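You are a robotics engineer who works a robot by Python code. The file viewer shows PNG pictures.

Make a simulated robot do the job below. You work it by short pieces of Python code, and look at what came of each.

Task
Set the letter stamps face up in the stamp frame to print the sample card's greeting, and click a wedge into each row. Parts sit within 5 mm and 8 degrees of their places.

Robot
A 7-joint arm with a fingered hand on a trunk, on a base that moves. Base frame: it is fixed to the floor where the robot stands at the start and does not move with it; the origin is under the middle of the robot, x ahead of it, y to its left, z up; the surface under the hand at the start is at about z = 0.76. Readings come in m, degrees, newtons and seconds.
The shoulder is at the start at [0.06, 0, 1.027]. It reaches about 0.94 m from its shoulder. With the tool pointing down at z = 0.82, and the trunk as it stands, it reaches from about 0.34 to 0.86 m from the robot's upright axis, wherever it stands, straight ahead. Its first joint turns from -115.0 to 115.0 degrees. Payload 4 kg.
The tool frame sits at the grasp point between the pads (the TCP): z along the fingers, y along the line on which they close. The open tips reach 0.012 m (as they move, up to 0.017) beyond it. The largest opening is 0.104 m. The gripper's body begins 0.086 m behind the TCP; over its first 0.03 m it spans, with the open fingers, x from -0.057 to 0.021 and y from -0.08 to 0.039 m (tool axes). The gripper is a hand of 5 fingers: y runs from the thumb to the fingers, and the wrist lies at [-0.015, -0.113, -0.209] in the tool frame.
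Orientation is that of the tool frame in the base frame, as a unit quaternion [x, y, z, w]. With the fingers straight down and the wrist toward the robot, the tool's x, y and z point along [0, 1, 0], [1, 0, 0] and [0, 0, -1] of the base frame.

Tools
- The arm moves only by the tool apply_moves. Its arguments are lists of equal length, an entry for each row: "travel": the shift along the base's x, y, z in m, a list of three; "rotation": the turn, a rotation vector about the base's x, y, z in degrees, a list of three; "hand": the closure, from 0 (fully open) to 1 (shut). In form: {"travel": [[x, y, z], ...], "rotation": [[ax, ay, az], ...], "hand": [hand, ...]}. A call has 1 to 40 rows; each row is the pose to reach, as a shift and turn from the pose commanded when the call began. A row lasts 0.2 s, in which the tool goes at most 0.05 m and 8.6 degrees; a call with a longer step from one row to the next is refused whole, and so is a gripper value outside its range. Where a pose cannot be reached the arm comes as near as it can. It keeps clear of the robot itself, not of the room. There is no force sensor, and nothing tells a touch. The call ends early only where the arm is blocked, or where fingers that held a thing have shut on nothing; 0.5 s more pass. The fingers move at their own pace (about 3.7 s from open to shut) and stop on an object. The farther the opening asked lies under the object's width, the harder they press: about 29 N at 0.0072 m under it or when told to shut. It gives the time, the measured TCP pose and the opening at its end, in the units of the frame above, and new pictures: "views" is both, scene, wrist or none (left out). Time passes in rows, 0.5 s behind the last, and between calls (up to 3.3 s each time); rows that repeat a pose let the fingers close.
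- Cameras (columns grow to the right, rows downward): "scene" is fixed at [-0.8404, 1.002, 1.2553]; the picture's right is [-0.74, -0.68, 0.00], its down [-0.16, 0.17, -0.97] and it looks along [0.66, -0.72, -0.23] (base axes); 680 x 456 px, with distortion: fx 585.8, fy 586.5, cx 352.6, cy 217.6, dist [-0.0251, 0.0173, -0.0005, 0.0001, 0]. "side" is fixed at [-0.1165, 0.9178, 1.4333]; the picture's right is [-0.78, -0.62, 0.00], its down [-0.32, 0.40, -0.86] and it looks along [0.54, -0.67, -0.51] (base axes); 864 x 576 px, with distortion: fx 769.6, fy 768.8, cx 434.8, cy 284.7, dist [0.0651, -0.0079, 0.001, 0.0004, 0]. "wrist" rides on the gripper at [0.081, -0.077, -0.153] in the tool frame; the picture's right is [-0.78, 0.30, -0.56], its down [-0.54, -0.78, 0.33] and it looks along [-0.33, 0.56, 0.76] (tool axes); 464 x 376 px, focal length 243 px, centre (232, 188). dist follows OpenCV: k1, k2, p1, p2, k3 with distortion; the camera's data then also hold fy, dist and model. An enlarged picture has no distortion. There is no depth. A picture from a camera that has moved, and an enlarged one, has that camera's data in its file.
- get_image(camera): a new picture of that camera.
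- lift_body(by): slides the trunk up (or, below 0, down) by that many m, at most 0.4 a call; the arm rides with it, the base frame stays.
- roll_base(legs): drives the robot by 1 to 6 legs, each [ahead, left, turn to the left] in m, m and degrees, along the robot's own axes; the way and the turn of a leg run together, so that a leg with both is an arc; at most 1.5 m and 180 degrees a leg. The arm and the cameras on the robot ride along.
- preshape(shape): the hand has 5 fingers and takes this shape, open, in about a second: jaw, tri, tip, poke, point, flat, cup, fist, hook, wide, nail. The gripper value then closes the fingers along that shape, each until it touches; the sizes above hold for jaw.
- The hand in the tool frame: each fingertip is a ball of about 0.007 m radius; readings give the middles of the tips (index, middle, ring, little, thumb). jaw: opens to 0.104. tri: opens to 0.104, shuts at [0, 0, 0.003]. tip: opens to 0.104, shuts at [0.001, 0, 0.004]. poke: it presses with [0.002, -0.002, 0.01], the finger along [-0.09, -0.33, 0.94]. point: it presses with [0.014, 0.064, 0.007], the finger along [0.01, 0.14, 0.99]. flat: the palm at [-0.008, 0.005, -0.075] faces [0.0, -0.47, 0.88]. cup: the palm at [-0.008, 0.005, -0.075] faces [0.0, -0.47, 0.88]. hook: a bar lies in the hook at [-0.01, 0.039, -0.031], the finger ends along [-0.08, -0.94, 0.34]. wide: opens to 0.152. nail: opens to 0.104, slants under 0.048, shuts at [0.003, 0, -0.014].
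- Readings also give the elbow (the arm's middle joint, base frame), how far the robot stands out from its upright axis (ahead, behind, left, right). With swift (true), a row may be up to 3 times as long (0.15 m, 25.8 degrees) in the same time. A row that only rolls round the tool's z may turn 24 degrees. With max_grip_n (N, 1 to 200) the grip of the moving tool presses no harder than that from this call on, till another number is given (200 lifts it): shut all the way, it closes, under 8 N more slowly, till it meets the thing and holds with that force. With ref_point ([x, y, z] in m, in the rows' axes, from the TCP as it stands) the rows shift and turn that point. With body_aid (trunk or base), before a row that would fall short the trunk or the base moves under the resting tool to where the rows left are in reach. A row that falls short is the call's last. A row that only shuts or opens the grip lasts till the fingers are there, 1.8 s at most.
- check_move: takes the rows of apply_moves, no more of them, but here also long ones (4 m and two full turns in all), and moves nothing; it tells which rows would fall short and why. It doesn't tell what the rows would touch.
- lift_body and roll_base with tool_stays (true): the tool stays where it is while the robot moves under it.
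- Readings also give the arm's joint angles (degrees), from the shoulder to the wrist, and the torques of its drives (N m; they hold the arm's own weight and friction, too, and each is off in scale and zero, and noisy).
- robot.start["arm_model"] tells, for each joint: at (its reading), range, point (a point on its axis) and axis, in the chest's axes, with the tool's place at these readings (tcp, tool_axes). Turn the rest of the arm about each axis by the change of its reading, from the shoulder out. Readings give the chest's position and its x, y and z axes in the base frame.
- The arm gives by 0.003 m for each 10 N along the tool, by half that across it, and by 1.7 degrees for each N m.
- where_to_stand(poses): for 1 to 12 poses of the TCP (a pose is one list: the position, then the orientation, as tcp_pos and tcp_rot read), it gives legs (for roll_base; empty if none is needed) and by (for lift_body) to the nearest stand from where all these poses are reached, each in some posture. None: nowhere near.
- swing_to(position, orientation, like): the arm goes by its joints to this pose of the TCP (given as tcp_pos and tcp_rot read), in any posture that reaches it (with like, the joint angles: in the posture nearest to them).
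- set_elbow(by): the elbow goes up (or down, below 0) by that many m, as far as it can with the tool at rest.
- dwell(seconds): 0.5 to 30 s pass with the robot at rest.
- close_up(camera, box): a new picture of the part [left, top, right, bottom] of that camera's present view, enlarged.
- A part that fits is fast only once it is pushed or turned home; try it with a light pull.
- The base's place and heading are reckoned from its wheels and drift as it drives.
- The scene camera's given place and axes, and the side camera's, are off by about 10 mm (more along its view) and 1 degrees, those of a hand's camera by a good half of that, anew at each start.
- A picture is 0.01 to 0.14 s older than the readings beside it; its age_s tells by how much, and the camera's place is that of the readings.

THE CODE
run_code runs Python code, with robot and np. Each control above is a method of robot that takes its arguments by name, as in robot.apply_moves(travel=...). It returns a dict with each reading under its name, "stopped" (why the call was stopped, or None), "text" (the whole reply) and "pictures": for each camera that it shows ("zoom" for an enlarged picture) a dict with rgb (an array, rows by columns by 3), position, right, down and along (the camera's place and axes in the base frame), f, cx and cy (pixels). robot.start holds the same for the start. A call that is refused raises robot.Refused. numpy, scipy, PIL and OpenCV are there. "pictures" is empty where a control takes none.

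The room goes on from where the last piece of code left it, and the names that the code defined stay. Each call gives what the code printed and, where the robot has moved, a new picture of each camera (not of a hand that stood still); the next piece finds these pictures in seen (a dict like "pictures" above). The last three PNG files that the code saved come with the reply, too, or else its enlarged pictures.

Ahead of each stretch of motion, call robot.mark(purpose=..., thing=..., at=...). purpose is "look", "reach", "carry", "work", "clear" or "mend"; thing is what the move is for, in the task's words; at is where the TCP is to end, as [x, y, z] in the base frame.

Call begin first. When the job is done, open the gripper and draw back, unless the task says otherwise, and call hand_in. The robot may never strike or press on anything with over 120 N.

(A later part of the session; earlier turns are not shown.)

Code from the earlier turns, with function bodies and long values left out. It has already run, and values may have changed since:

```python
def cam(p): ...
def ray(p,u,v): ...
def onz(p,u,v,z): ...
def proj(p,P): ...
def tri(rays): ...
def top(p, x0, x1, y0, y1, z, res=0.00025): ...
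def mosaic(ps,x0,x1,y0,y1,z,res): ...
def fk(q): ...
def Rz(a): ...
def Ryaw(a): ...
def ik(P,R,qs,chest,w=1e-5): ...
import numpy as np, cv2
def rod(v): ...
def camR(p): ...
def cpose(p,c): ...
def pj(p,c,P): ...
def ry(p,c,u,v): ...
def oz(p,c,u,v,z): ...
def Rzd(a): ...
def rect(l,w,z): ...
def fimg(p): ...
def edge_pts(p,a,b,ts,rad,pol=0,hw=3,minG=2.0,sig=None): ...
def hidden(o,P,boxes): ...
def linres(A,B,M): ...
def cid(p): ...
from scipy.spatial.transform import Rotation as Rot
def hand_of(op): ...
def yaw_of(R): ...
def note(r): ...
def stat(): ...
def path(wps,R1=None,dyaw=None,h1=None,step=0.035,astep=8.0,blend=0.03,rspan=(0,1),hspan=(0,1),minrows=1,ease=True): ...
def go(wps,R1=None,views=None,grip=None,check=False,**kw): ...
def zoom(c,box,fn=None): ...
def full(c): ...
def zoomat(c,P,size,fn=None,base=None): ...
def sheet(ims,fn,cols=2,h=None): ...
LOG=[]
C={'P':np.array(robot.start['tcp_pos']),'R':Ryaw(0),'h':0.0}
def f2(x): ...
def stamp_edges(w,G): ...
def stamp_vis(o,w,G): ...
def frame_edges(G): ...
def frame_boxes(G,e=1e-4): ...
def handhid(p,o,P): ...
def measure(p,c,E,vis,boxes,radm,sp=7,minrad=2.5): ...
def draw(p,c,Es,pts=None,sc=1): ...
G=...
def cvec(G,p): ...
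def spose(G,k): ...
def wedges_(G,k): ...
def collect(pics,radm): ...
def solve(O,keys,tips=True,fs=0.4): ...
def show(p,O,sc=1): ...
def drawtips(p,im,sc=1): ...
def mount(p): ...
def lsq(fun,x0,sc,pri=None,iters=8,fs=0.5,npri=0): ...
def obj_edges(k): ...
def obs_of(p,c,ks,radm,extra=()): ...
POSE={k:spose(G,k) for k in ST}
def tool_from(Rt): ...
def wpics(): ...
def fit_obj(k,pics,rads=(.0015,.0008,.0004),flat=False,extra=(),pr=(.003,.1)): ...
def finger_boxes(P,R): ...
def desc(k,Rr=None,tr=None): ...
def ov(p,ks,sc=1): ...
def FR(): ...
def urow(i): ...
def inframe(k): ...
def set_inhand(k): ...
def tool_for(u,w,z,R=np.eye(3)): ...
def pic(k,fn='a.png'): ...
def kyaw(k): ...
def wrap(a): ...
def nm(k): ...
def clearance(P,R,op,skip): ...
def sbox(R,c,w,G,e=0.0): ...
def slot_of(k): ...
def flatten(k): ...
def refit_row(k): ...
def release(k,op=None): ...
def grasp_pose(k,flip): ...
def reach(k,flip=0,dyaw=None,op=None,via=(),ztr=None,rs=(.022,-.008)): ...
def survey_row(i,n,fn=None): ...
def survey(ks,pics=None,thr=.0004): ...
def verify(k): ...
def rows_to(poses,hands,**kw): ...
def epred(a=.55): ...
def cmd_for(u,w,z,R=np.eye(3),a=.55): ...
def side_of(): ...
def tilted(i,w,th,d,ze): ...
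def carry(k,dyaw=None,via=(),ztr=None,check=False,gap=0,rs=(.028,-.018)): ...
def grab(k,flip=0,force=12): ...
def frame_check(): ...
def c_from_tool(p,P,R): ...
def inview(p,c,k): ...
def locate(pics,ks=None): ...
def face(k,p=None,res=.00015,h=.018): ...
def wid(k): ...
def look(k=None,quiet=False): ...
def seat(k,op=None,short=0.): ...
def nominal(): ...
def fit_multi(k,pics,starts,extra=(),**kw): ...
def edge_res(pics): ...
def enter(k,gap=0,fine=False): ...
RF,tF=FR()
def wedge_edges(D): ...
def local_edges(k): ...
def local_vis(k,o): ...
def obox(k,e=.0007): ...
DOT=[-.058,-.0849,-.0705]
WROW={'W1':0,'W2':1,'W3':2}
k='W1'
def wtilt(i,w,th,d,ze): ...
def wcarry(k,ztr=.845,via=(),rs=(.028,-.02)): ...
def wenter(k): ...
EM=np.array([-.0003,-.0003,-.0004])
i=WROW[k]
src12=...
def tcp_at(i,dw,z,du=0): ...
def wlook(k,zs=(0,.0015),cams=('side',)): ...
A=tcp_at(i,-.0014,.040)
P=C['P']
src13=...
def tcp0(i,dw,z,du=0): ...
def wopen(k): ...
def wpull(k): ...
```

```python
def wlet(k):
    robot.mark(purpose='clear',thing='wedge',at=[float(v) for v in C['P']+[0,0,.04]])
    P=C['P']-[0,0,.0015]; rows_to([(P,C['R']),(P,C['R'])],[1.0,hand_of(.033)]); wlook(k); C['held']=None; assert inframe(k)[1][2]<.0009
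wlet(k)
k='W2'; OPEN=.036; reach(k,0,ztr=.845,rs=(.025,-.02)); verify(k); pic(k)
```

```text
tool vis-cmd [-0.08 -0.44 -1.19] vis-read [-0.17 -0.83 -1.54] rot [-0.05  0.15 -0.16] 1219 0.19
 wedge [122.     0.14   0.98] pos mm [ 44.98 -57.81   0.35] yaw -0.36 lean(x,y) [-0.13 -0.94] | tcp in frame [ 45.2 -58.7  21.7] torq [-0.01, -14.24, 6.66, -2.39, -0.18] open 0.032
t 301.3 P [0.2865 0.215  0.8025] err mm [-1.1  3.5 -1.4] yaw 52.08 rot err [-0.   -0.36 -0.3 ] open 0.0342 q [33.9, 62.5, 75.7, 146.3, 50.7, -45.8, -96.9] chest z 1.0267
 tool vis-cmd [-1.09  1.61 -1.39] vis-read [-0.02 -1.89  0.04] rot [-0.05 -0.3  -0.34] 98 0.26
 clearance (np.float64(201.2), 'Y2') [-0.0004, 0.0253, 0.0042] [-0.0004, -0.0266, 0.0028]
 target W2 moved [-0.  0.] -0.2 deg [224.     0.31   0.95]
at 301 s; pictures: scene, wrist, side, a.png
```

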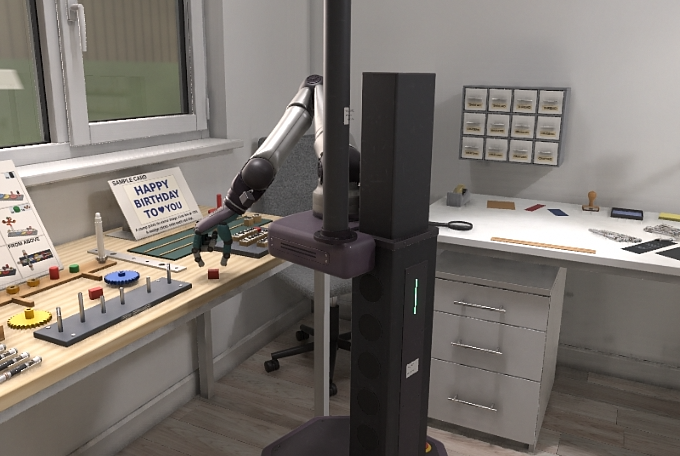

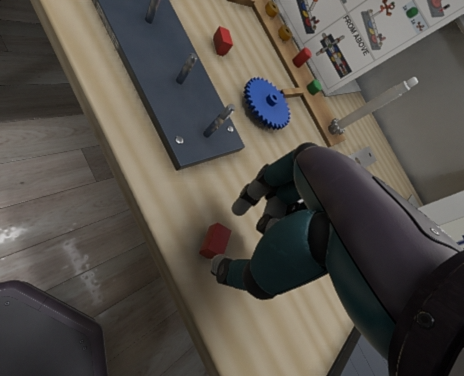

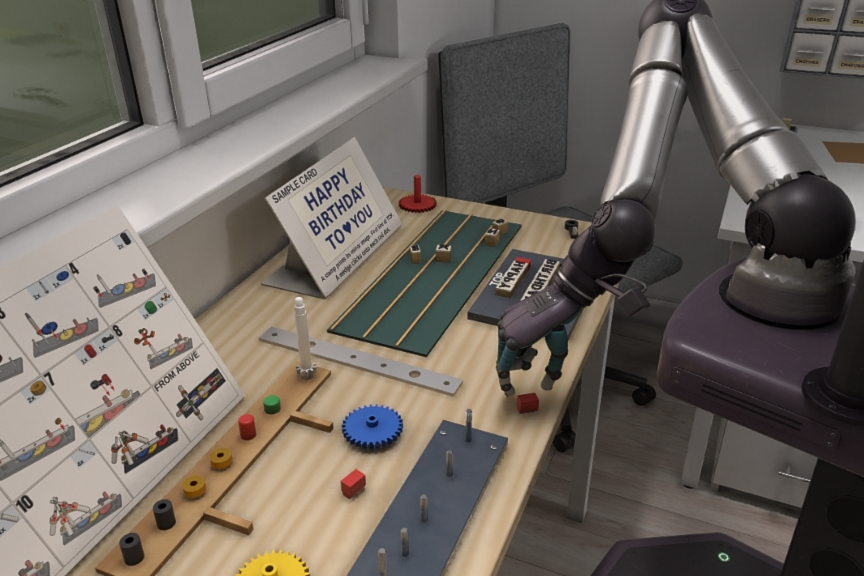

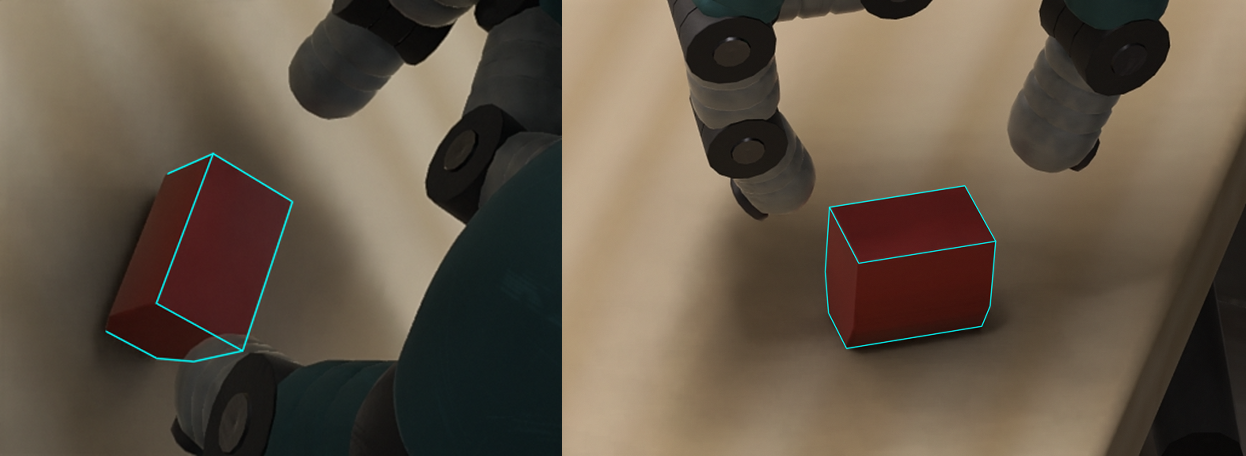

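```python
def wgrab(k,flip=0):
    P,R=grasp_pose(k,flip); Pc=P-epred(.7); assert np.linalg.norm(Pc-P)<.005
    rows_to([(Pc+[0,0,.012],R),(Pc+[0,0,.003],R),(Pc,R),(Pc,R)],[C['h']]*3+[1.0],max_grip_n=12)
    C['Pv'],C['Rv']=P,R; set_inhand(k); print('grip',C['r']['opening'],C['r']['fingertips'][0],C['r']['fingertips'][4]); look(k); C['held']=k
    assert .012<C['r']['opening']<.029 and C['q'][2]>.5; nominal()
ZG=.0212; wgrab(k); wcarry(k); pic(k)
```

```text
grip 0.0226 [0.0008, 0.0177, 0.0046] [0.0005, -0.0175, 0.0028]
 tool vis-cmd [-0.09 -1.21 -3.26] vis-read [ 0.04 -3.44 -1.74] rot [-0.09 -0.24 -0.27] 76 0.88
 fit [207.     0.31   0.92] in frame pos mm [-71.01 292.77  -3.88] yaw 38.91 lean(x,y) [ 1.66 -0.01] | in hand [ 3.81  2.9  17.92] turned [ 1.4  1.3 -2.7]
t 307.4 P [ 0.4532 -0.1395  0.7994] err mm [-0.2 -1.8 -0.4] yaw 15.54 rot err [-0.24 -0.06 -0.15] open 0.0211 q [83.5, 60.5, 69.1, 119.1, 98.7, -29.0, -163.2] chest z 1.0266
 tool vis-cmd [-0.81 -1.47 -0.27] vis-read [-0.6   0.37  0.16] rot [-0.19 -0.11 -0.14] 1102 0.16
 fit [98.    0.15  0.93] in frame pos mm [ -5.88 -88.75  12.9 ] yaw -0.36 lean(x,y) [ 6.08 -0.64] | in hand [ 3.14  3.56 19.97] turned [0.2 0.8 0.2]
 aim u -4.07 w -84.90
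at 307 s; pictures: scene, wrist, side, a.png
```

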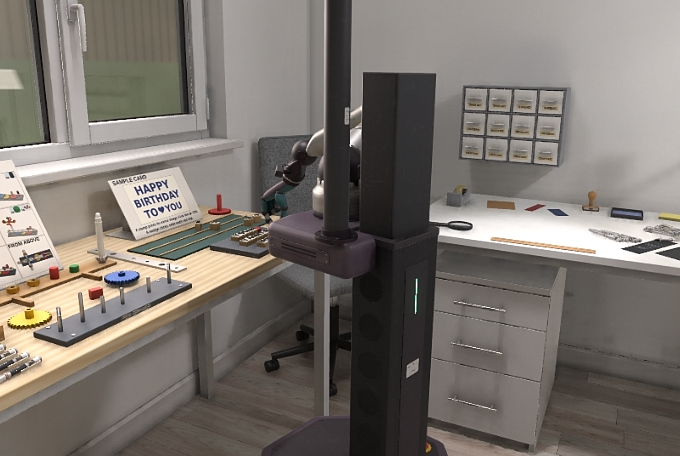

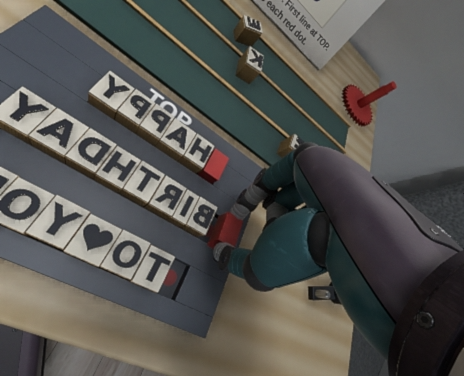

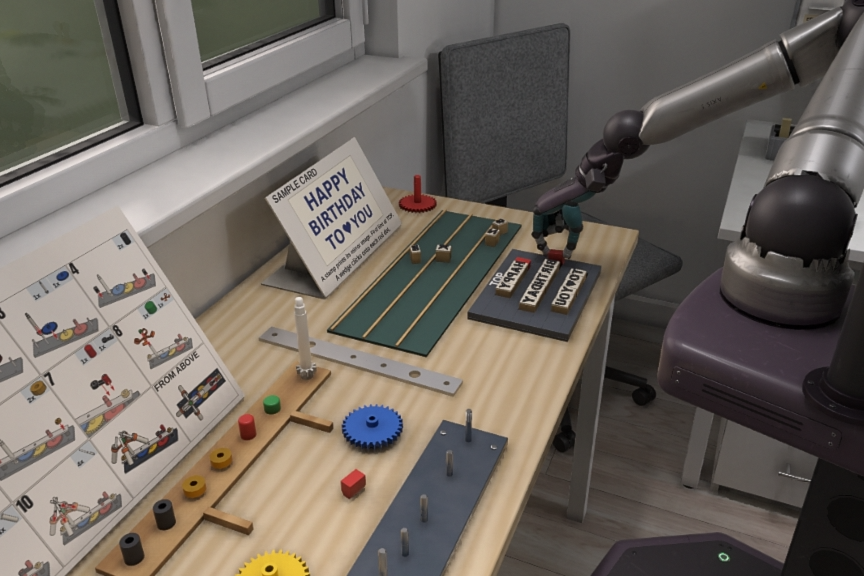

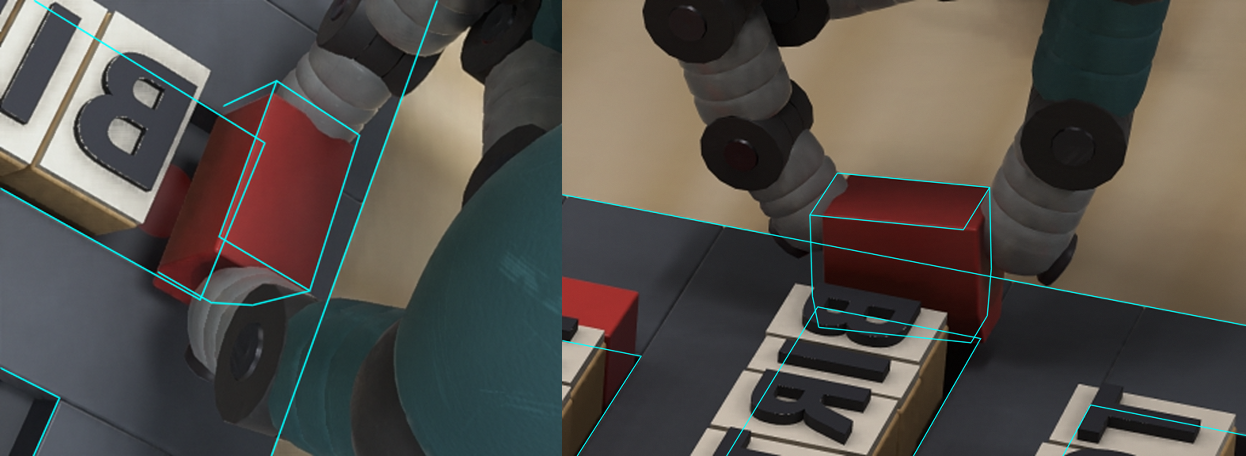

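```python
C['ih']=(np.round(C['ih'][0]),np.array([.003,.0012,.020])); look(k); pic(k); print(C['r']['fingertips'])
i=WROW[k]; print(rows_to([cmd_for(urow(i),DOT[i],z) for z in (.01,.005,.001)]+[tcp0(i,0,.04),tcp0(i,0,.022)],[1]*5,check=True)['text'])
```

```text
tool vis-cmd [-0.81 -1.47 -0.29] vis-read [-0.59  0.37  0.13] rot [-0.18 -0.11 -0.14] 1081 0.15
 fit [128.     0.17   0.98] in frame pos mm [ -8.   -88.74  13.12] yaw -0.54 lean(x,y) [ 6.21 -0.64] | in hand [ 3.15  1.41 19.95] turned [0.3 0.8 0.4]
[[0.0008, 0.0177, 0.0046], [-0.0078, -0.0027, -0.0589], [-0.0252, -0.0059, -0.0655], [-0.0375, -0.0066, -0.0703], [0.0023, -0.0167, 0.0038]]
every row is in reach
fingertips at the last pose, as now bent (base frame): [[0.471, -0.125, 0.784], [0.453, -0.14, 0.847], [0.455, -0.156, 0.854], [0.458, -0.168, 0.858], [0.437, -0.134, 0.785]]
at 307 s; pictures: scene, wrist, side, a.png
```

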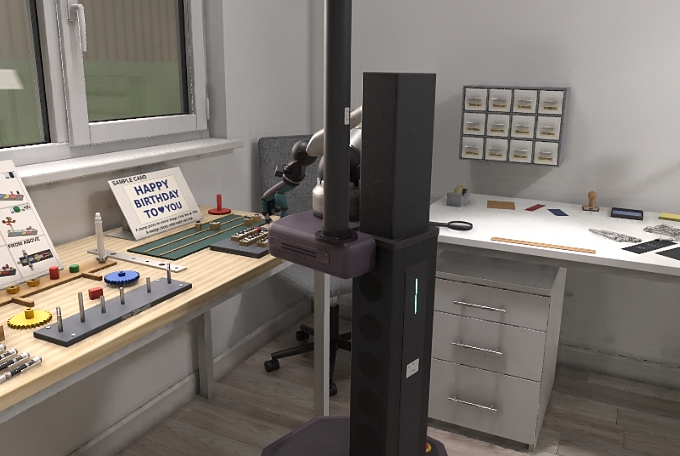

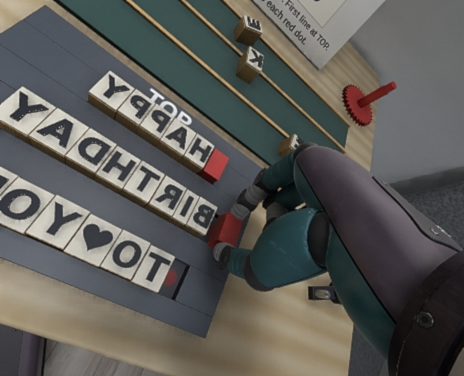

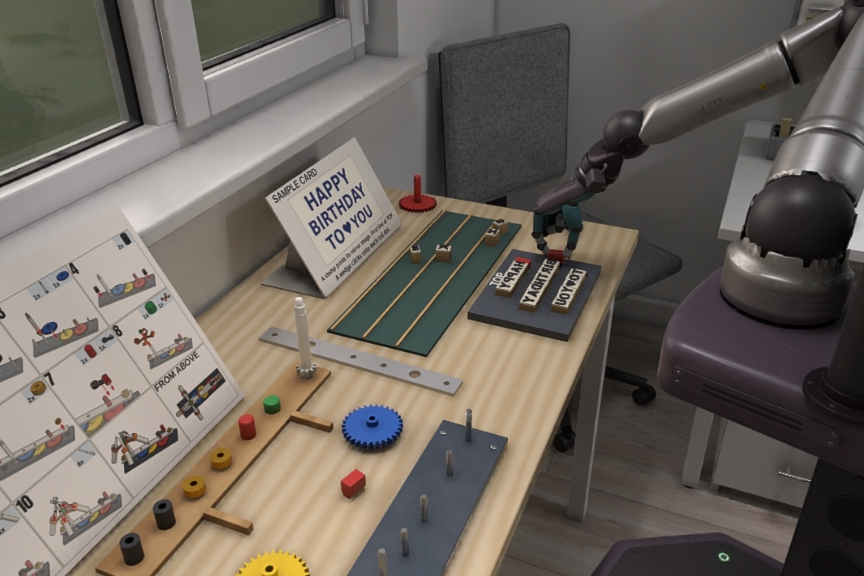

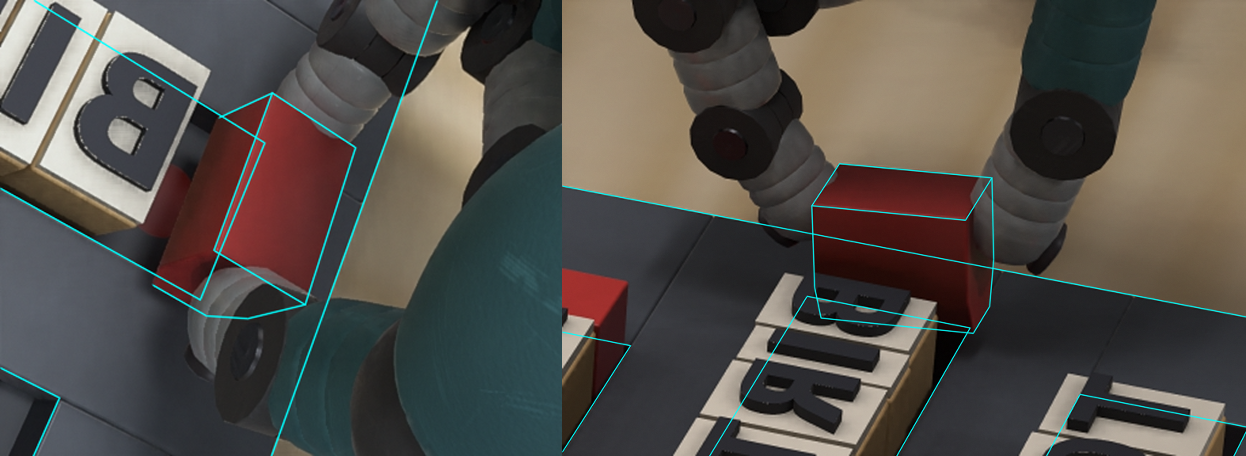

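```python
def wenter(k):
    i=WROW[k]; assert C['q'][0]>40 and C['q'][2]>.55
    S=((-1.8,6,2,11.8),(-1.5,6,1.9,10),(-1.4,6,1.7,8.4),(-.9,5,.3,7.7),(-.5,2.6,.3,6.8),(-.2,0,.9,5.3))
    rows_to([cmd_for(*wtilt(i,DOT[i]+a[0]*1e-3,*a[1:])) for a in S],[1]*len(S)); look(k)
    R,t=inframe(k); assert t[2]<.0075 and np.degrees(Rot.from_matrix(R).magnitude())<3.5,'not in'
def wrest(k):
    i=WROW[k]; rows_to([cmd_for(urow(i),DOT[i],z) for z in (.003,max(.0012,.0216-C['ih'][1][2]))],[1,1]); look(k); assert inframe(k)[1][2]<.0035
    robot.mark(purpose='work',thing='wedge',at=[float(v) for v in tF+RF@[urow(i),DOT[i],.032]])
    rows_to([(C['P'],C['R'])],[hand_of(.034)]); wlook(k)
wenter(k); wrest(k); pic(k); stat()
```

```text
tool vis-cmd [-0.82 -0.64 -1.07] vis-read [-0.45  0.26  0.26] rot [-0.05 -0.09 -0.08] 1212 0.16
 fit [105.     0.15   0.98] in frame pos mm [ -4.39 -85.3    4.56] yaw 1.68 lean(x,y) [-0.01  0.22] | in hand [ 2.58  1.23 19.96] turned [ 0.  -0.2 -1.7]
 tool vis-cmd [-0.66 -0.52 -0.76] vis-read [ 1.11 -0.25 -0.06] rot [-0.23 -0.11  0.17] 1233 0.17
 fit [102.     0.09   0.9 ] in frame pos mm [ -4.32 -84.2    2.02] yaw 0.28 lean(x,y) [-0.07 -1.38] | in hand [ 3.35  1.05 19.57] turned [-0.   1.6 -0.1]
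 tool vis-cmd [-1.61 -0.74 -1.4 ] vis-read [ 0.26 -0.37  0.01] rot [-0.22 -0.09  0.15] 1236 0.17
 wedge [125.     0.14   0.98] pos mm [ -4.22 -84.41   1.52] yaw 0.50 lean(x,y) [ 0.   -0.86] | tcp in frame [ -6.5 -87.2  21. ] torq [0.03, -13.73, 6.22, -2.15, -0.12] open 0.0337
t 311.4 P [ 0.4519 -0.1341  0.7874] err mm [-1.9 -0.4 -1.4] yaw 14.63 rot err [-0.22 -0.09  0.2 ] open 0.0337 q [85.0, 61.2, 65.5, 123.0, 80.6, -20.6, -147.9] chest z 1.0266
at 311 s; pictures: scene, wrist, side, a.png
```

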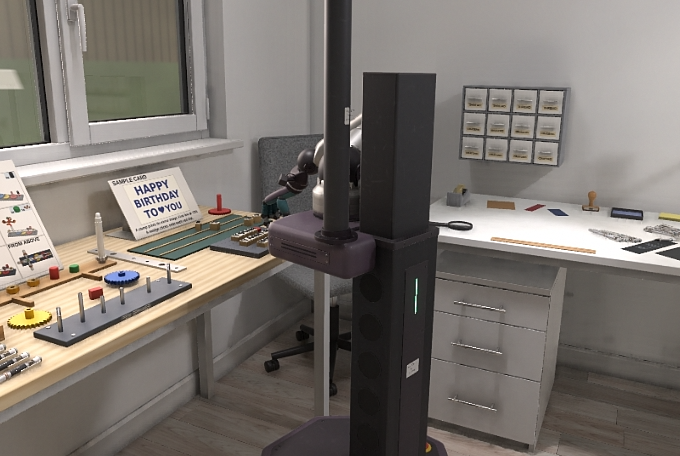

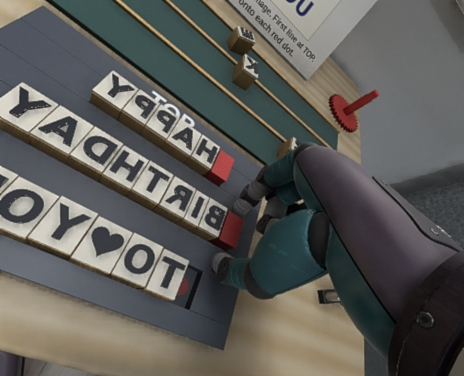

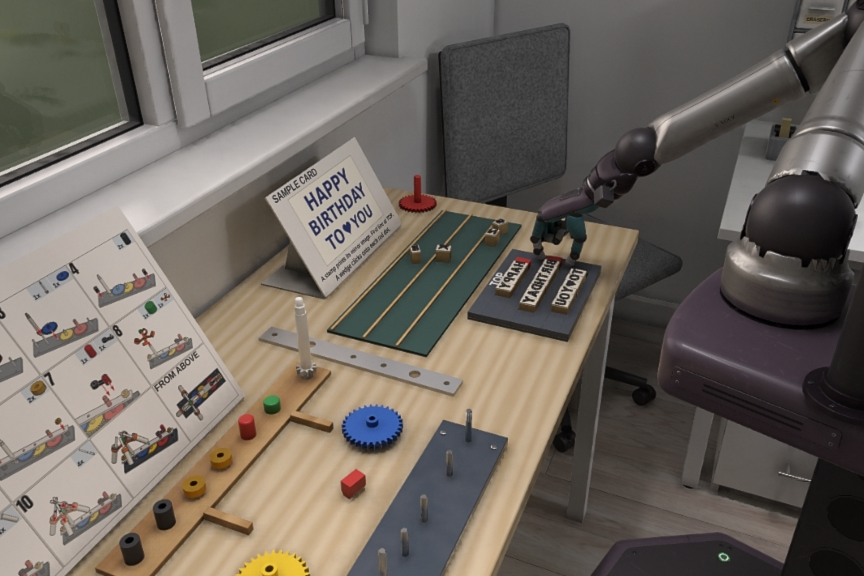

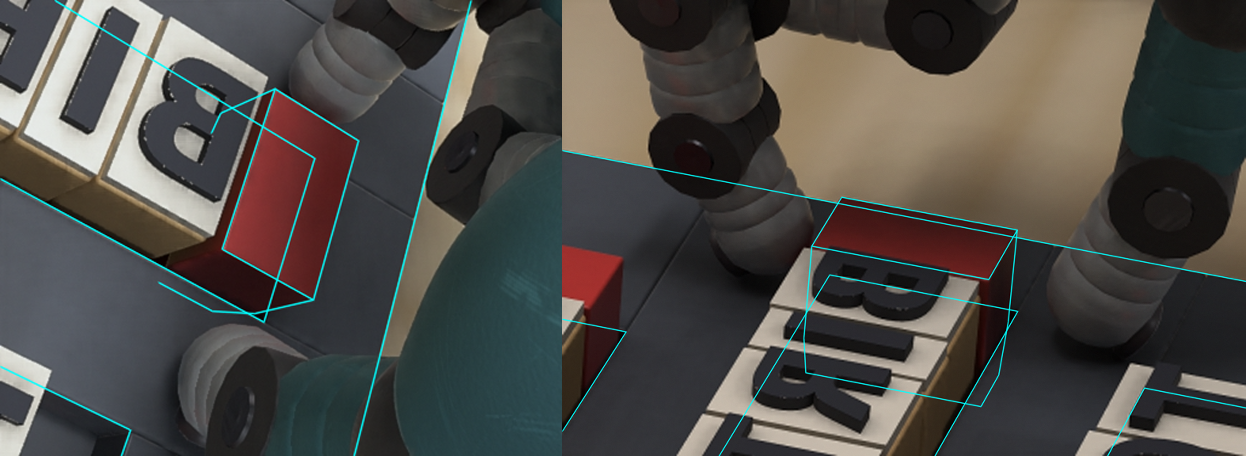

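```python
def wpress(k):
    i=WROW[k]; A=tcp_at(i,-.0018,.040,.0015)
    rows_to([tcp_at(i,-.0018,.031),A,A]+[tcp_at(i,-.0018,z,.0015) for z in (.0355,.032,.029,.0265,.0245)],[C['h'],C['h']]+[.995]*6,max_grip_n=12); wlook(k)
wpress(k); pic(k,'c.png'); assert inframe(k)[1][2]<.0009
wopen(k); pic(k); assert inframe(k)[1][2]<.0009
wpull(k); pic(k,'b.png')
```

```text
tool vis-cmd [-0.94  1.17  6.79] vis-read [ 0.85  0.28 -0.4 ] rot [ 0.2  -0.32  0.  ] 1180 0.16
 wedge [50.    0.09  0.93] pos mm [ -4.09 -85.31   0.09] yaw 0.60 lean(x,y) [-0.2   0.15] | tcp in frame [ -2.1 -85.1  32.2] torq [0.17, -10.82, 0.29, -1.2, -0.14] open 0.0001
 tool vis-cmd [-1.32 -0.04 -0.14] vis-read [0.55 0.01 0.87] rot [ 0.07 -0.02 -0.15] 1164 0.17
 wedge [115.     0.14   0.94] pos mm [ -4.18 -84.87   0.25] yaw 0.31 lean(x,y) [ 0.08 -0.76] | tcp in frame [ -5.  -85.4  38.8] torq [-0.01, -13.14, 6.2, -2.62, -0.09] open 0.0324
 tool vis-cmd [ 0.14 -0.36 -0.25] vis-read [-0.27 -0.65 -0.27] rot [ 0.1   0.   -0.19] 1241 0.17
 wedge [67.   0.1  1. ] pos mm [ -4.19 -84.72   0.32] yaw 0.50 lean(x,y) [ 0.05 -0.9 ] | tcp in frame [ -3.2 -86.   22.2] torq [-1.27, -13.81, 7.22, -2.27, -0.08] open 0.0232
[[0.0006, 0.0155, 0.0041], [-0.0076, -0.0032, -0.0585], [-0.0248, -0.0063, -0.0652], [-0.0367, -0.0051, -0.0701], [0.0004, -0.0197, 0.0028]]
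 tool vis-cmd [0.31 1.35 0.17] vis-read [-0.59 -0.03  0.16] rot [ 0.09  0.   -0.15] 1236 0.17
 wedge [101.     0.35   0.85] pos mm [ -4.06 -83.26   3.11] yaw 0.72 lean(x,y) [0.33 0.28] | tcp in frame [ -2.6 -84.4  24.6] torq [0.03, -13.7, 6.95, -1.92, 0.05] open 0.0231
 hand rose 2.43, wedge rose 2.86
at 321 s; pictures: scene, wrist, side, c.png, a.png, b.png
```

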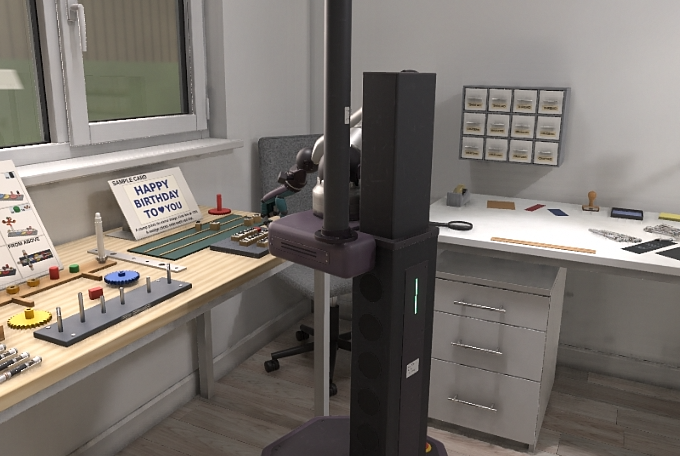

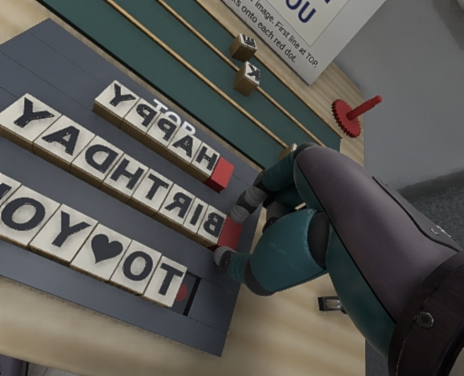

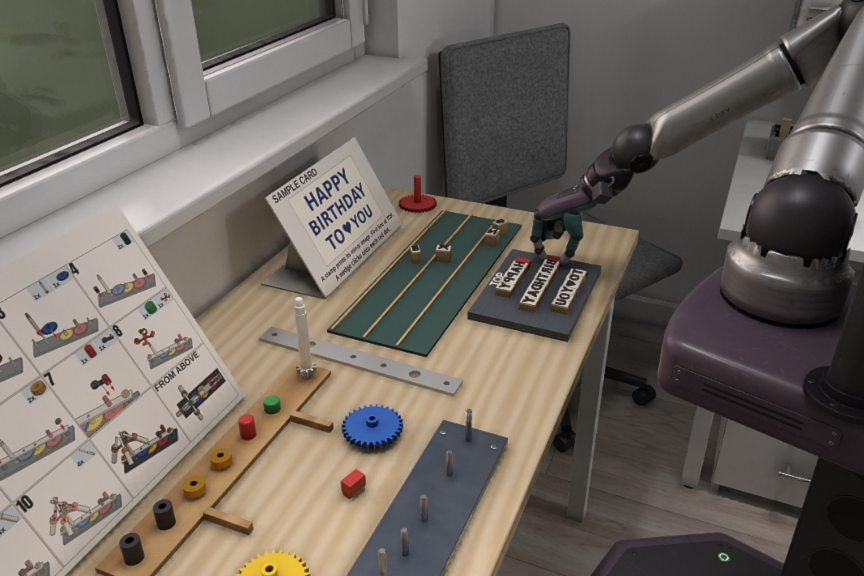

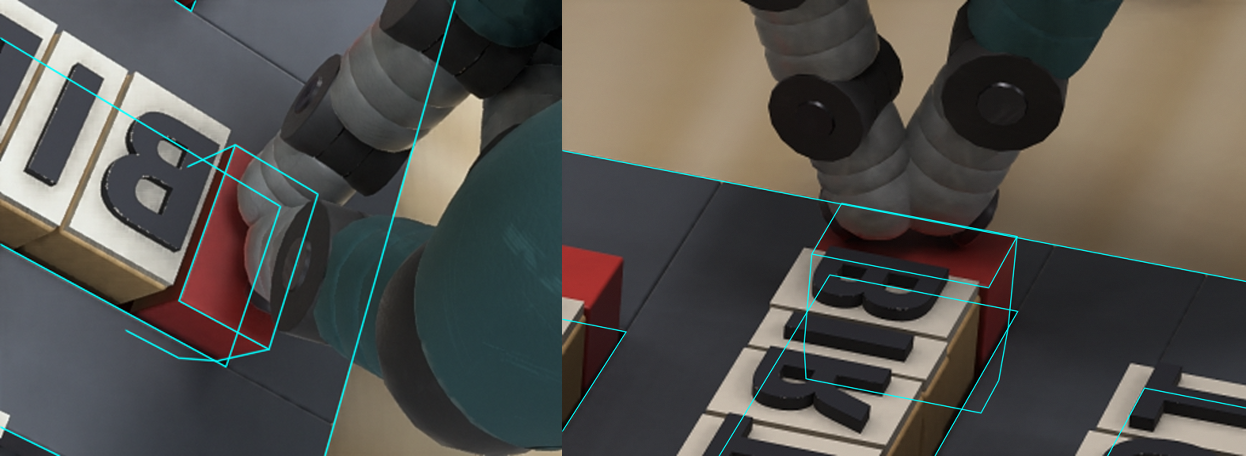

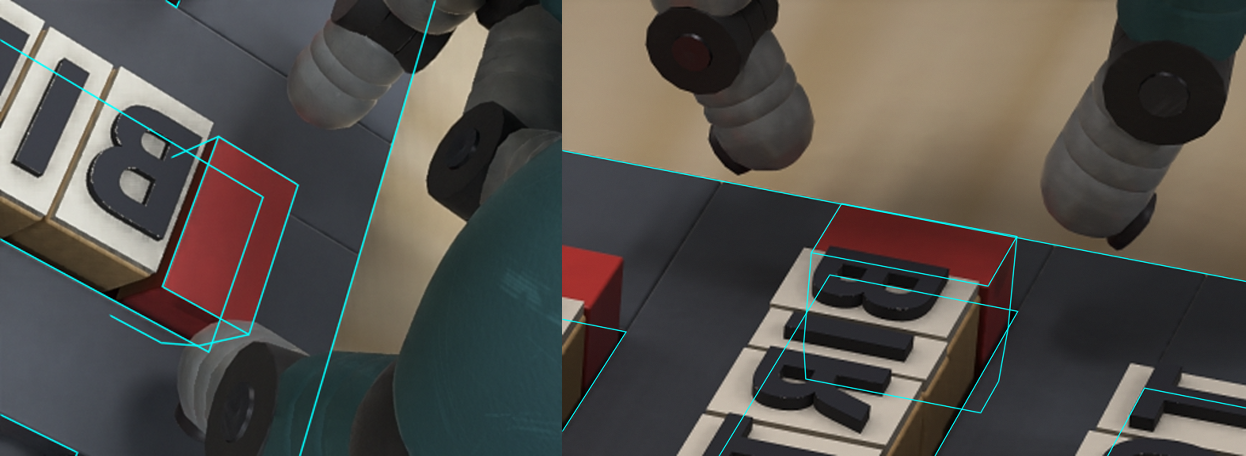

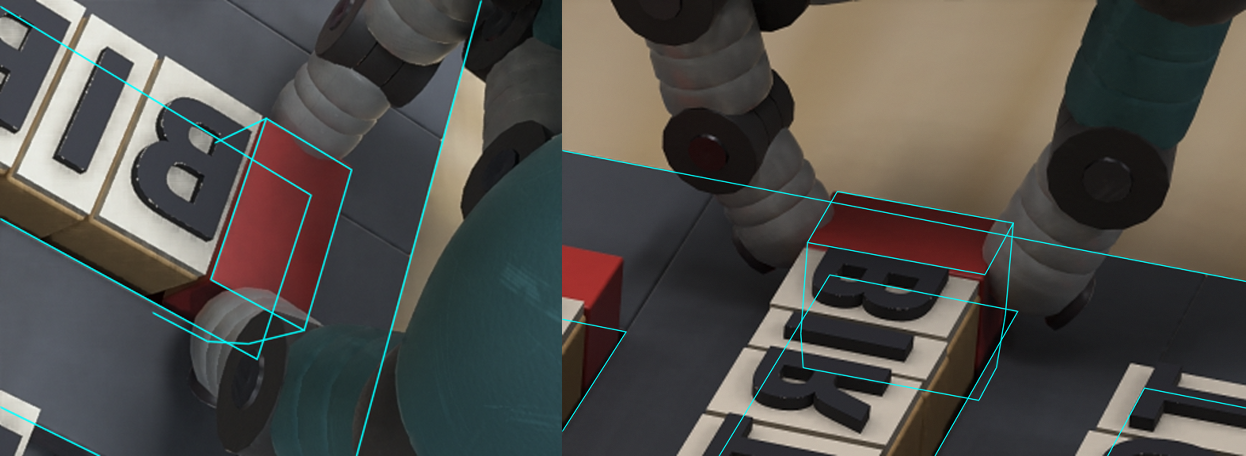

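```python
i=WROW[k]; set_inhand(k); print(C['ih'][1])
robot.mark(purpose='mend',thing='wedge',at=[float(v) for v in tool_for(urow(i),DOT[i],.0015)[0]])
rows_to([cmd_for(urow(i),DOT[i]-.0003,.006),cmd_for(urow(i),DOT[i]-.0012,.011),cmd_for(*wtilt(i,DOT[i]-.002,3,1.5,14)),cmd_for(*wtilt(i,DOT[i]-.002,6,2,14))],[1]*4,max_grip_n=12); look(k); pic(k,'b.png')
wenter(k); wrest(k); pic(k); stat()
```

```text
[ 0.0011 -0.0015  0.0215]
 tool vis-cmd [ 0.23  0.37 -0.86] vis-read [-0.55 -0.81 -0.06] rot [ 0.05 -0.39 -0.16] 1104 0.18
 fit [119.     0.14   1.  ] in frame pos mm [ -3.83 -87.98  13.79] yaw -1.12 lean(x,y) [6.03 0.75] | in hand [ 0.4  -0.42 22.17] turned [ 0.4 -0.7  1. ]
 tool vis-cmd [ 0.15  0.12 -0.25] vis-read [ 0.14 -0.16 -0.12] rot [ 0.1   0.2  -0.08] 1212 0.17
 fit [99.    0.14  0.99] in frame pos mm [ -4.07 -85.02   5.68] yaw -0.22 lean(x,y) [ 0.49 -0.29] | in hand [ 0.4  -0.44 22.2 ] turned [0.1 0.1 0.2]
 tool vis-cmd [-0.48  0.6  -0.55] vis-read [ 0.07 -1.21 -0.92] rot [ 0.24 -0.05 -0.25] 1255 0.18
 fit [61.    0.04  1.  ] in frame pos mm [ -4.26 -84.13   1.34] yaw 0.61 lean(x,y) [-0.34 -0.29] | in hand [ 0.36 -0.47 21.82] turned [-0.1  0.2 -0.8]
 tool vis-cmd [-0.54  0.78 -0.6 ] vis-read [ 0.01 -1.14 -0.88] rot [ 0.26 -0.03 -0.26] 1255 0.18
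 wedge [126.     0.18   0.95] pos mm [ -4.34 -84.35   1.51] yaw 1.48 lean(x,y) [ 0.13 -0.95] | tcp in frame [ -4.2 -84.7  23.1] torq [0.09, -13.64, 6.2, -2.34, -0.06] open 0.0355
t 326.0 P [ 0.4537 -0.1303  0.7904] err mm [-0.6  1.9  0.3] yaw 15.77 rot err [ 0.32  0.08 -0.34] open 0.0355 q [84.2, 59.3, 63.4, 122.1, 89.0, -16.2, -155.4] chest z 1.0276
at 326 s; pictures: scene, wrist, side, b.png, a.png
```

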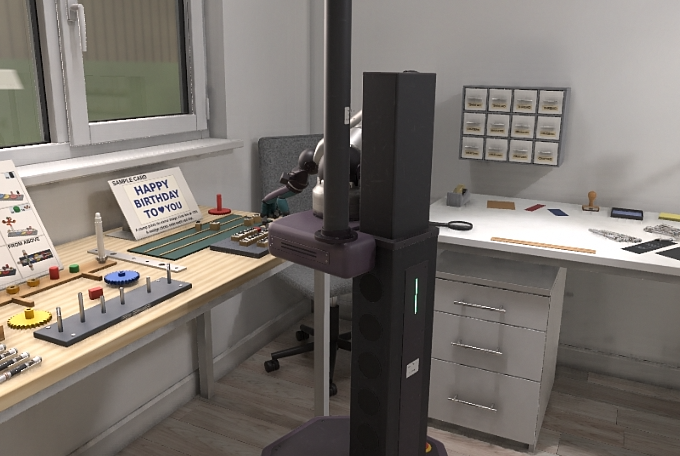

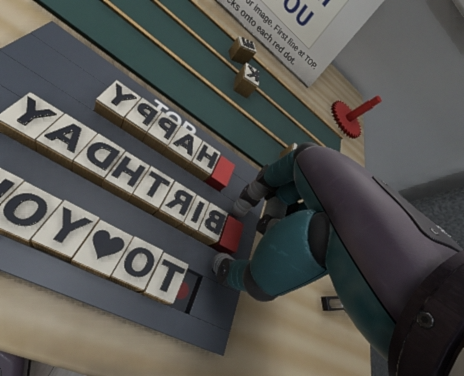

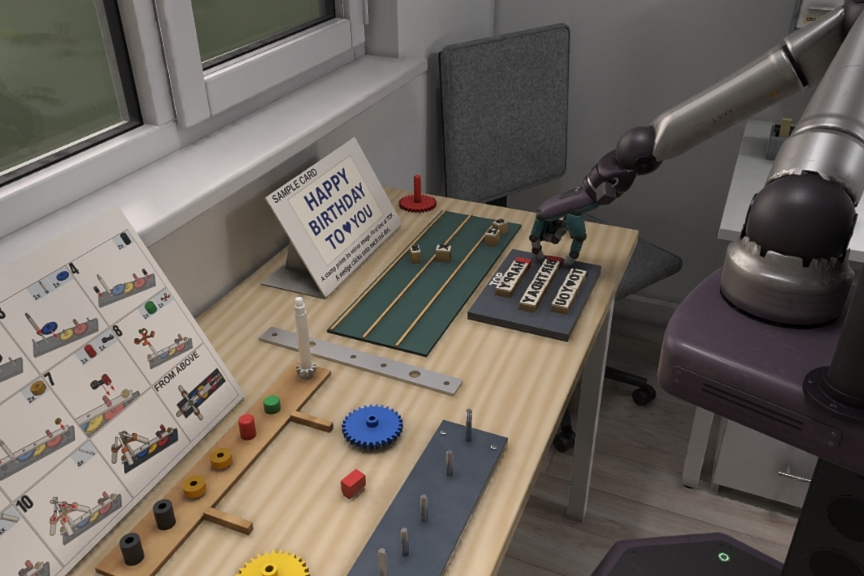

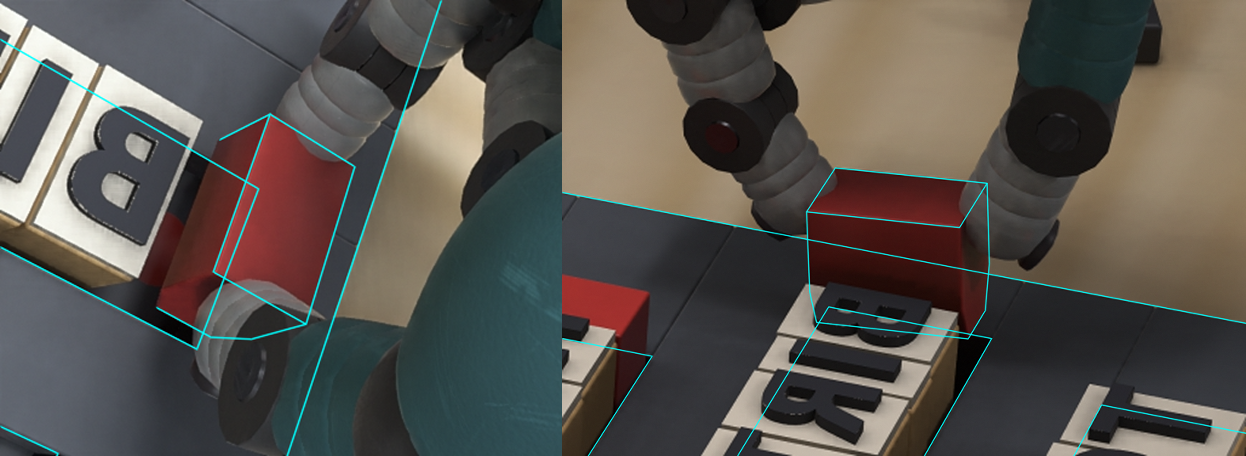

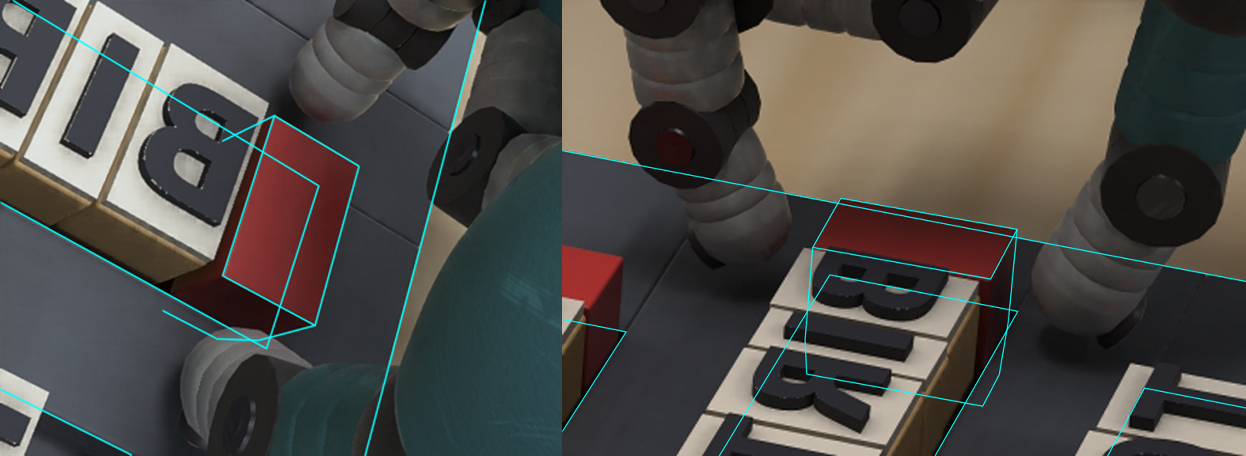

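```python
def wpress(k):
    i=WROW[k]; A=tcp_at(i,-.0014,.040,.0005)
    rows_to([tcp_at(i,-.0014,.031),A,A]+[tcp_at(i,-.0014,z,.0005) for z in (.0355,.032,.029,.0265,.024)],[C['h'],C['h']]+[.995]*6,max_grip_n=12); wlook(k)
def wpull(k,force=5,dz=.0015):
    i=WROW[k]; z0=inframe(k)[1][2]; A=tcp_at(i,-.0007,.0222)
    robot.mark(purpose='work',thing='wedge',at=[float(v) for v in A[0]+[0,0,dz]])
    rows_to([tcp_at(i,-.0007,.030),tcp_at(i,-.0007,.024),A,A],[C['h']]*3+[1.0],max_grip_n=force); wlook(k); a=C['Pv'].copy(); print(C['r']['fingertips'])
    rows_to([(C['P']+[0,0,dz],C['R'])],[1.0]); wlook(k,zs=(0,.001,.0025)); print(' hand rose %.2f, wedge rose %.2f'%((C['Pv'][2]-a[2])*1e3,(inframe(k)[1][2]-z0)*1e3))
wpress(k); pic(k,'c.png'); assert inframe(k)[1][2]<.0009
wopen(k); assert inframe(k)[1][2]<.0009
wpull(k); pic(k,'b.png')
```

```text
tool vis-cmd [-1.53  2.15  7.43] vis-read [ 0.65 -0.29 -0.35] rot [0.12 0.21 0.19] 1204 0.18
 wedge [35.    0.13  0.9 ] pos mm [ -4.18 -85.06   0.78] yaw 1.42 lean(x,y) [-0.29  0.26] | tcp in frame [ -4.1 -84.2  31.9] torq [-1.02, -9.76, 0.3, -1.52, -0.22] open 0.0003
 tool vis-cmd [-0.52  0.35 -0.75] vis-read [-0.26  1.6   0.07] rot [0.1  0.18 0.12] 1160 0.18
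 wedge [118.     0.16   0.93] pos mm [ -4.19 -84.86   0.26] yaw 1.15 lean(x,y) [ 0.14 -0.8 ] | tcp in frame [ -4.1 -85.2  38.2] torq [0.03, -13.05, 6.01, -2.82, -0.07] open 0.0353
 tool vis-cmd [-1.5   0.03 -1.31] vis-read [-0.01 -0.35 -0.23] rot [0.14 0.17 0.13] 1249 0.18
 wedge [65.    0.11  1.  ] pos mm [ -4.25 -84.82   0.29] yaw 0.91 lean(x,y) [ 0.31 -0.65] | tcp in frame [ -5.1 -85.3  21.5] torq [0.12, -13.7, 6.0, -2.47, -0.08] open 0.0228
[[-0.0004, 0.0183, 0.0039], [-0.0101, -0.003, -0.0529], [-0.0252, -0.0071, -0.0615], [-0.036, -0.0081, -0.0663], [0.0006, -0.0177, 0.003]]
 tool vis-cmd [-1.16 -0.31 -1.91] vis-read [ 0.33 -0.49 -0.52] rot [0.14 0.25 0.12] 1246 0.18
 wedge [66.   0.1  1. ] pos mm [ -4.25 -84.79   0.3 ] yaw 1.02 lean(x,y) [ 0.24 -0.82] | tcp in frame [ -4.9 -85.7  22.4] torq [0.81, -14.86, 7.57, -4.11, -0.09] open 0.0227
 hand rose 0.91, wedge rose 0.04
at 335 s; pictures: scene, wrist, side, c.png, b.png
```

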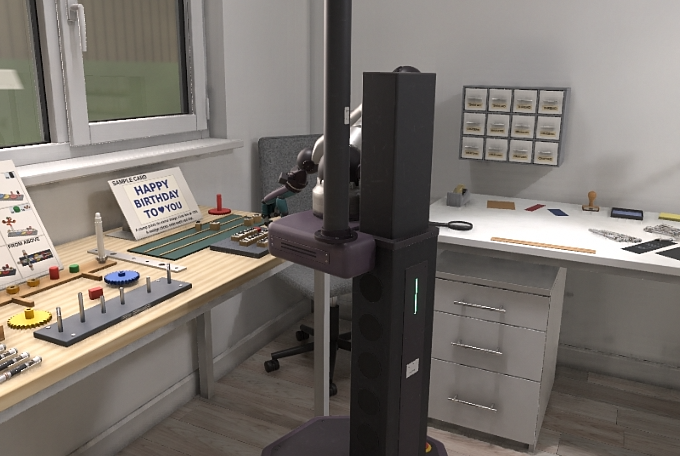

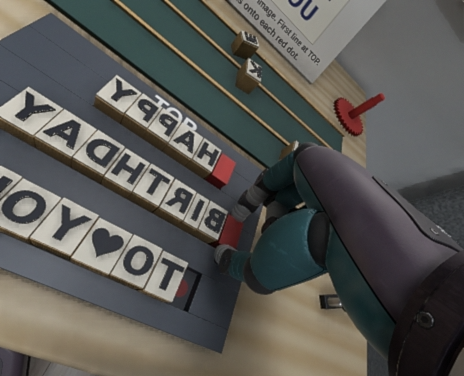

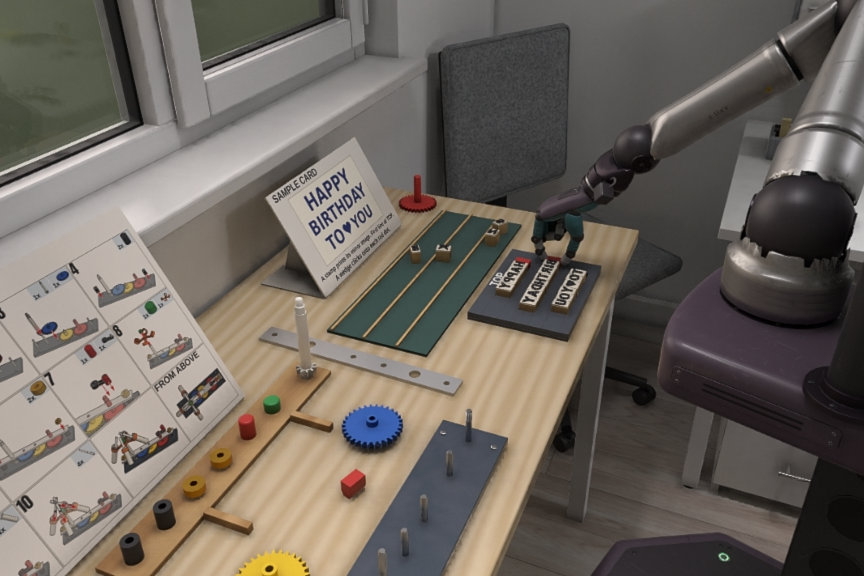

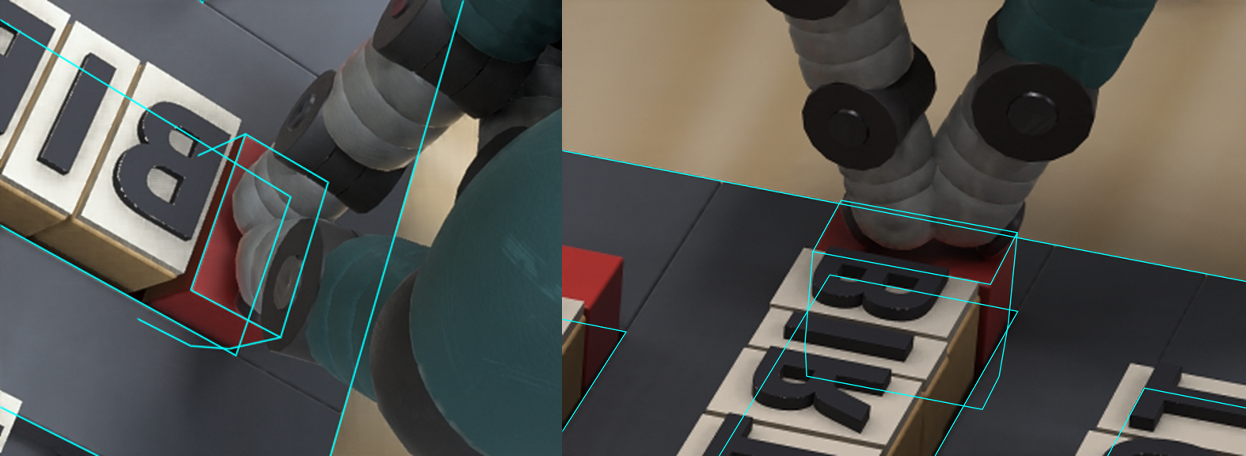

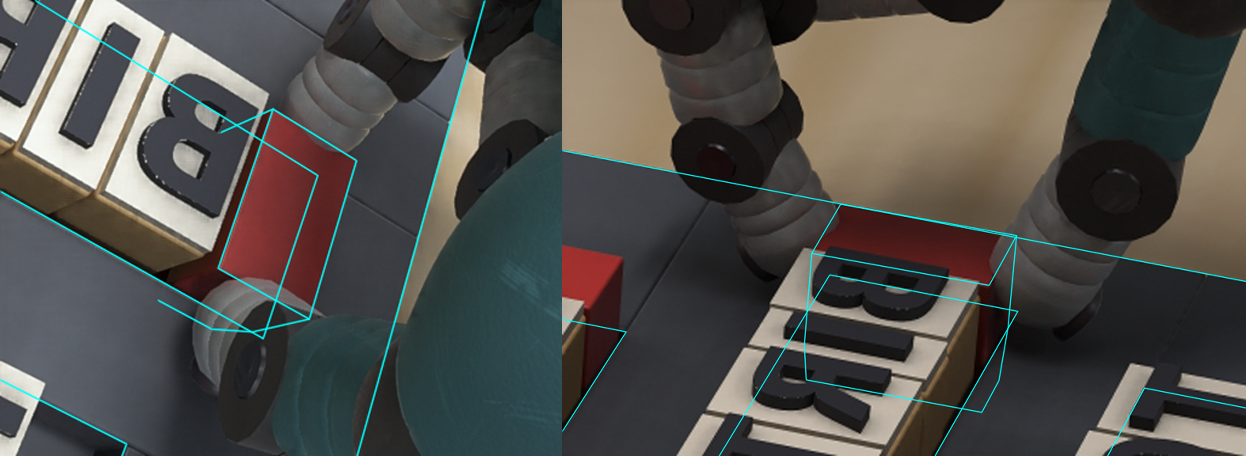

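```python
def jac(q):
    p0_,R_,_=fk(q); return np.array([(fk(q+np.eye(7)[j]*.01)[0]-p0_)/np.radians(.01) for j in range(7)]).T
def force(n,refs):
    q=np.array(LOG[n][2]['joint angles']); dt=np.array(LOG[n][2]['joint torques'])-np.mean([LOG[m][2]['joint torques'] for m in refs],0)
    w=1/np.array([.3,.3,.3,.3,.05,.08,.03]); return np.linalg.lstsq(jac(q).T*w[:,None],dt*w,rcond=None)[0]
idx=[n for n,l in enumerate(LOG) if l[2]['t']>283]
r1=[n for n in idx if LOG[n][2]['t']<299 and LOG[n][2]['opening']>.03]; r2=[n for n in idx if LOG[n][2]['t']>310 and LOG[n][2]['opening']>.03]
for n in idx:
    t=LOG[n][2]['t']
    if not 299<t<309: print(t,LOG[n][2]['opening'],'cmd z %.1f'%((LOG[n][0][2]-tF[2])*1e3),np.round(force(n,r1 if t<299 else r2),1))
```

```text
283.7 0.0205 cmd z 26.7 [ 0.2  0.1 -0.1]
284.4 0.0205 cmd z 22.1 [ 1.4  0.4 -1.9]
285.9 0.0344 cmd z 22.1 [-0.4 -0.   0.3]
288.8 0.0001 cmd z 40.8 [ 0.5  0.  -0.4]
290.3 0.0001 cmd z 28.5 [  4.   -0.5 -12. ]
291.3 0.0001 cmd z 24.5 [  6.7  -1.1 -22.3]
293.1 0.0323 cmd z 38.9 [ 0.8  0.1 -0.9]
295.6 0.0177 cmd z 22.4 [-0.3  0.   0.8]
296.2 0.0198 cmd z 24.4 [-1.1  0.3  5. ]
297.9 0.032 cmd z 22.9 [-0.4 -0.1  0.7]
309.2 0.0207 cmd z 25.6 [-0.2  0.2  0.8]
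309.9 0.0207 cmd z 22.4 [ 0.5  0.2 -1.5]
311.4 0.0337 cmd z 22.4 [-0.8 -0.3  0.8]
315.1 0.0001 cmd z 25.4 [  1.   -1.2 -17.9]
316.6 0.0324 cmd z 38.9 [ 0.5  0.1 -0.6]
319.9 0.0232 cmd z 22.5 [0.9 1.3 1.4]
320.6 0.0231 cmd z 24.5 [-1.7  0.7  3.2]
321.9 0.0217 cmd z 36.7 [-0.9 -0.2  1.3]
323.7 0.0217 cmd z 28.1 [ 0.1  0.3 -0.1]
324.5 0.0217 cmd z 23.7 [-1.8  0.6  1.5]
326.0 0.0355 cmd z 23.7 [-0.7 -0.   1. ]
329.9 0.0003 cmd z 24.5 [  5.4   0.1 -22.8]
331.5 0.0353 cmd z 38.9 [ 0.9  0.2 -1. ]
334.0 0.0228 cmd z 22.8 [-0.5 -0.2  0.8]
334.7 0.0227 cmd z 24.3 [-1.  -1.5  6.8]
at 335 s; pictures: none, as the robot has not moved
```

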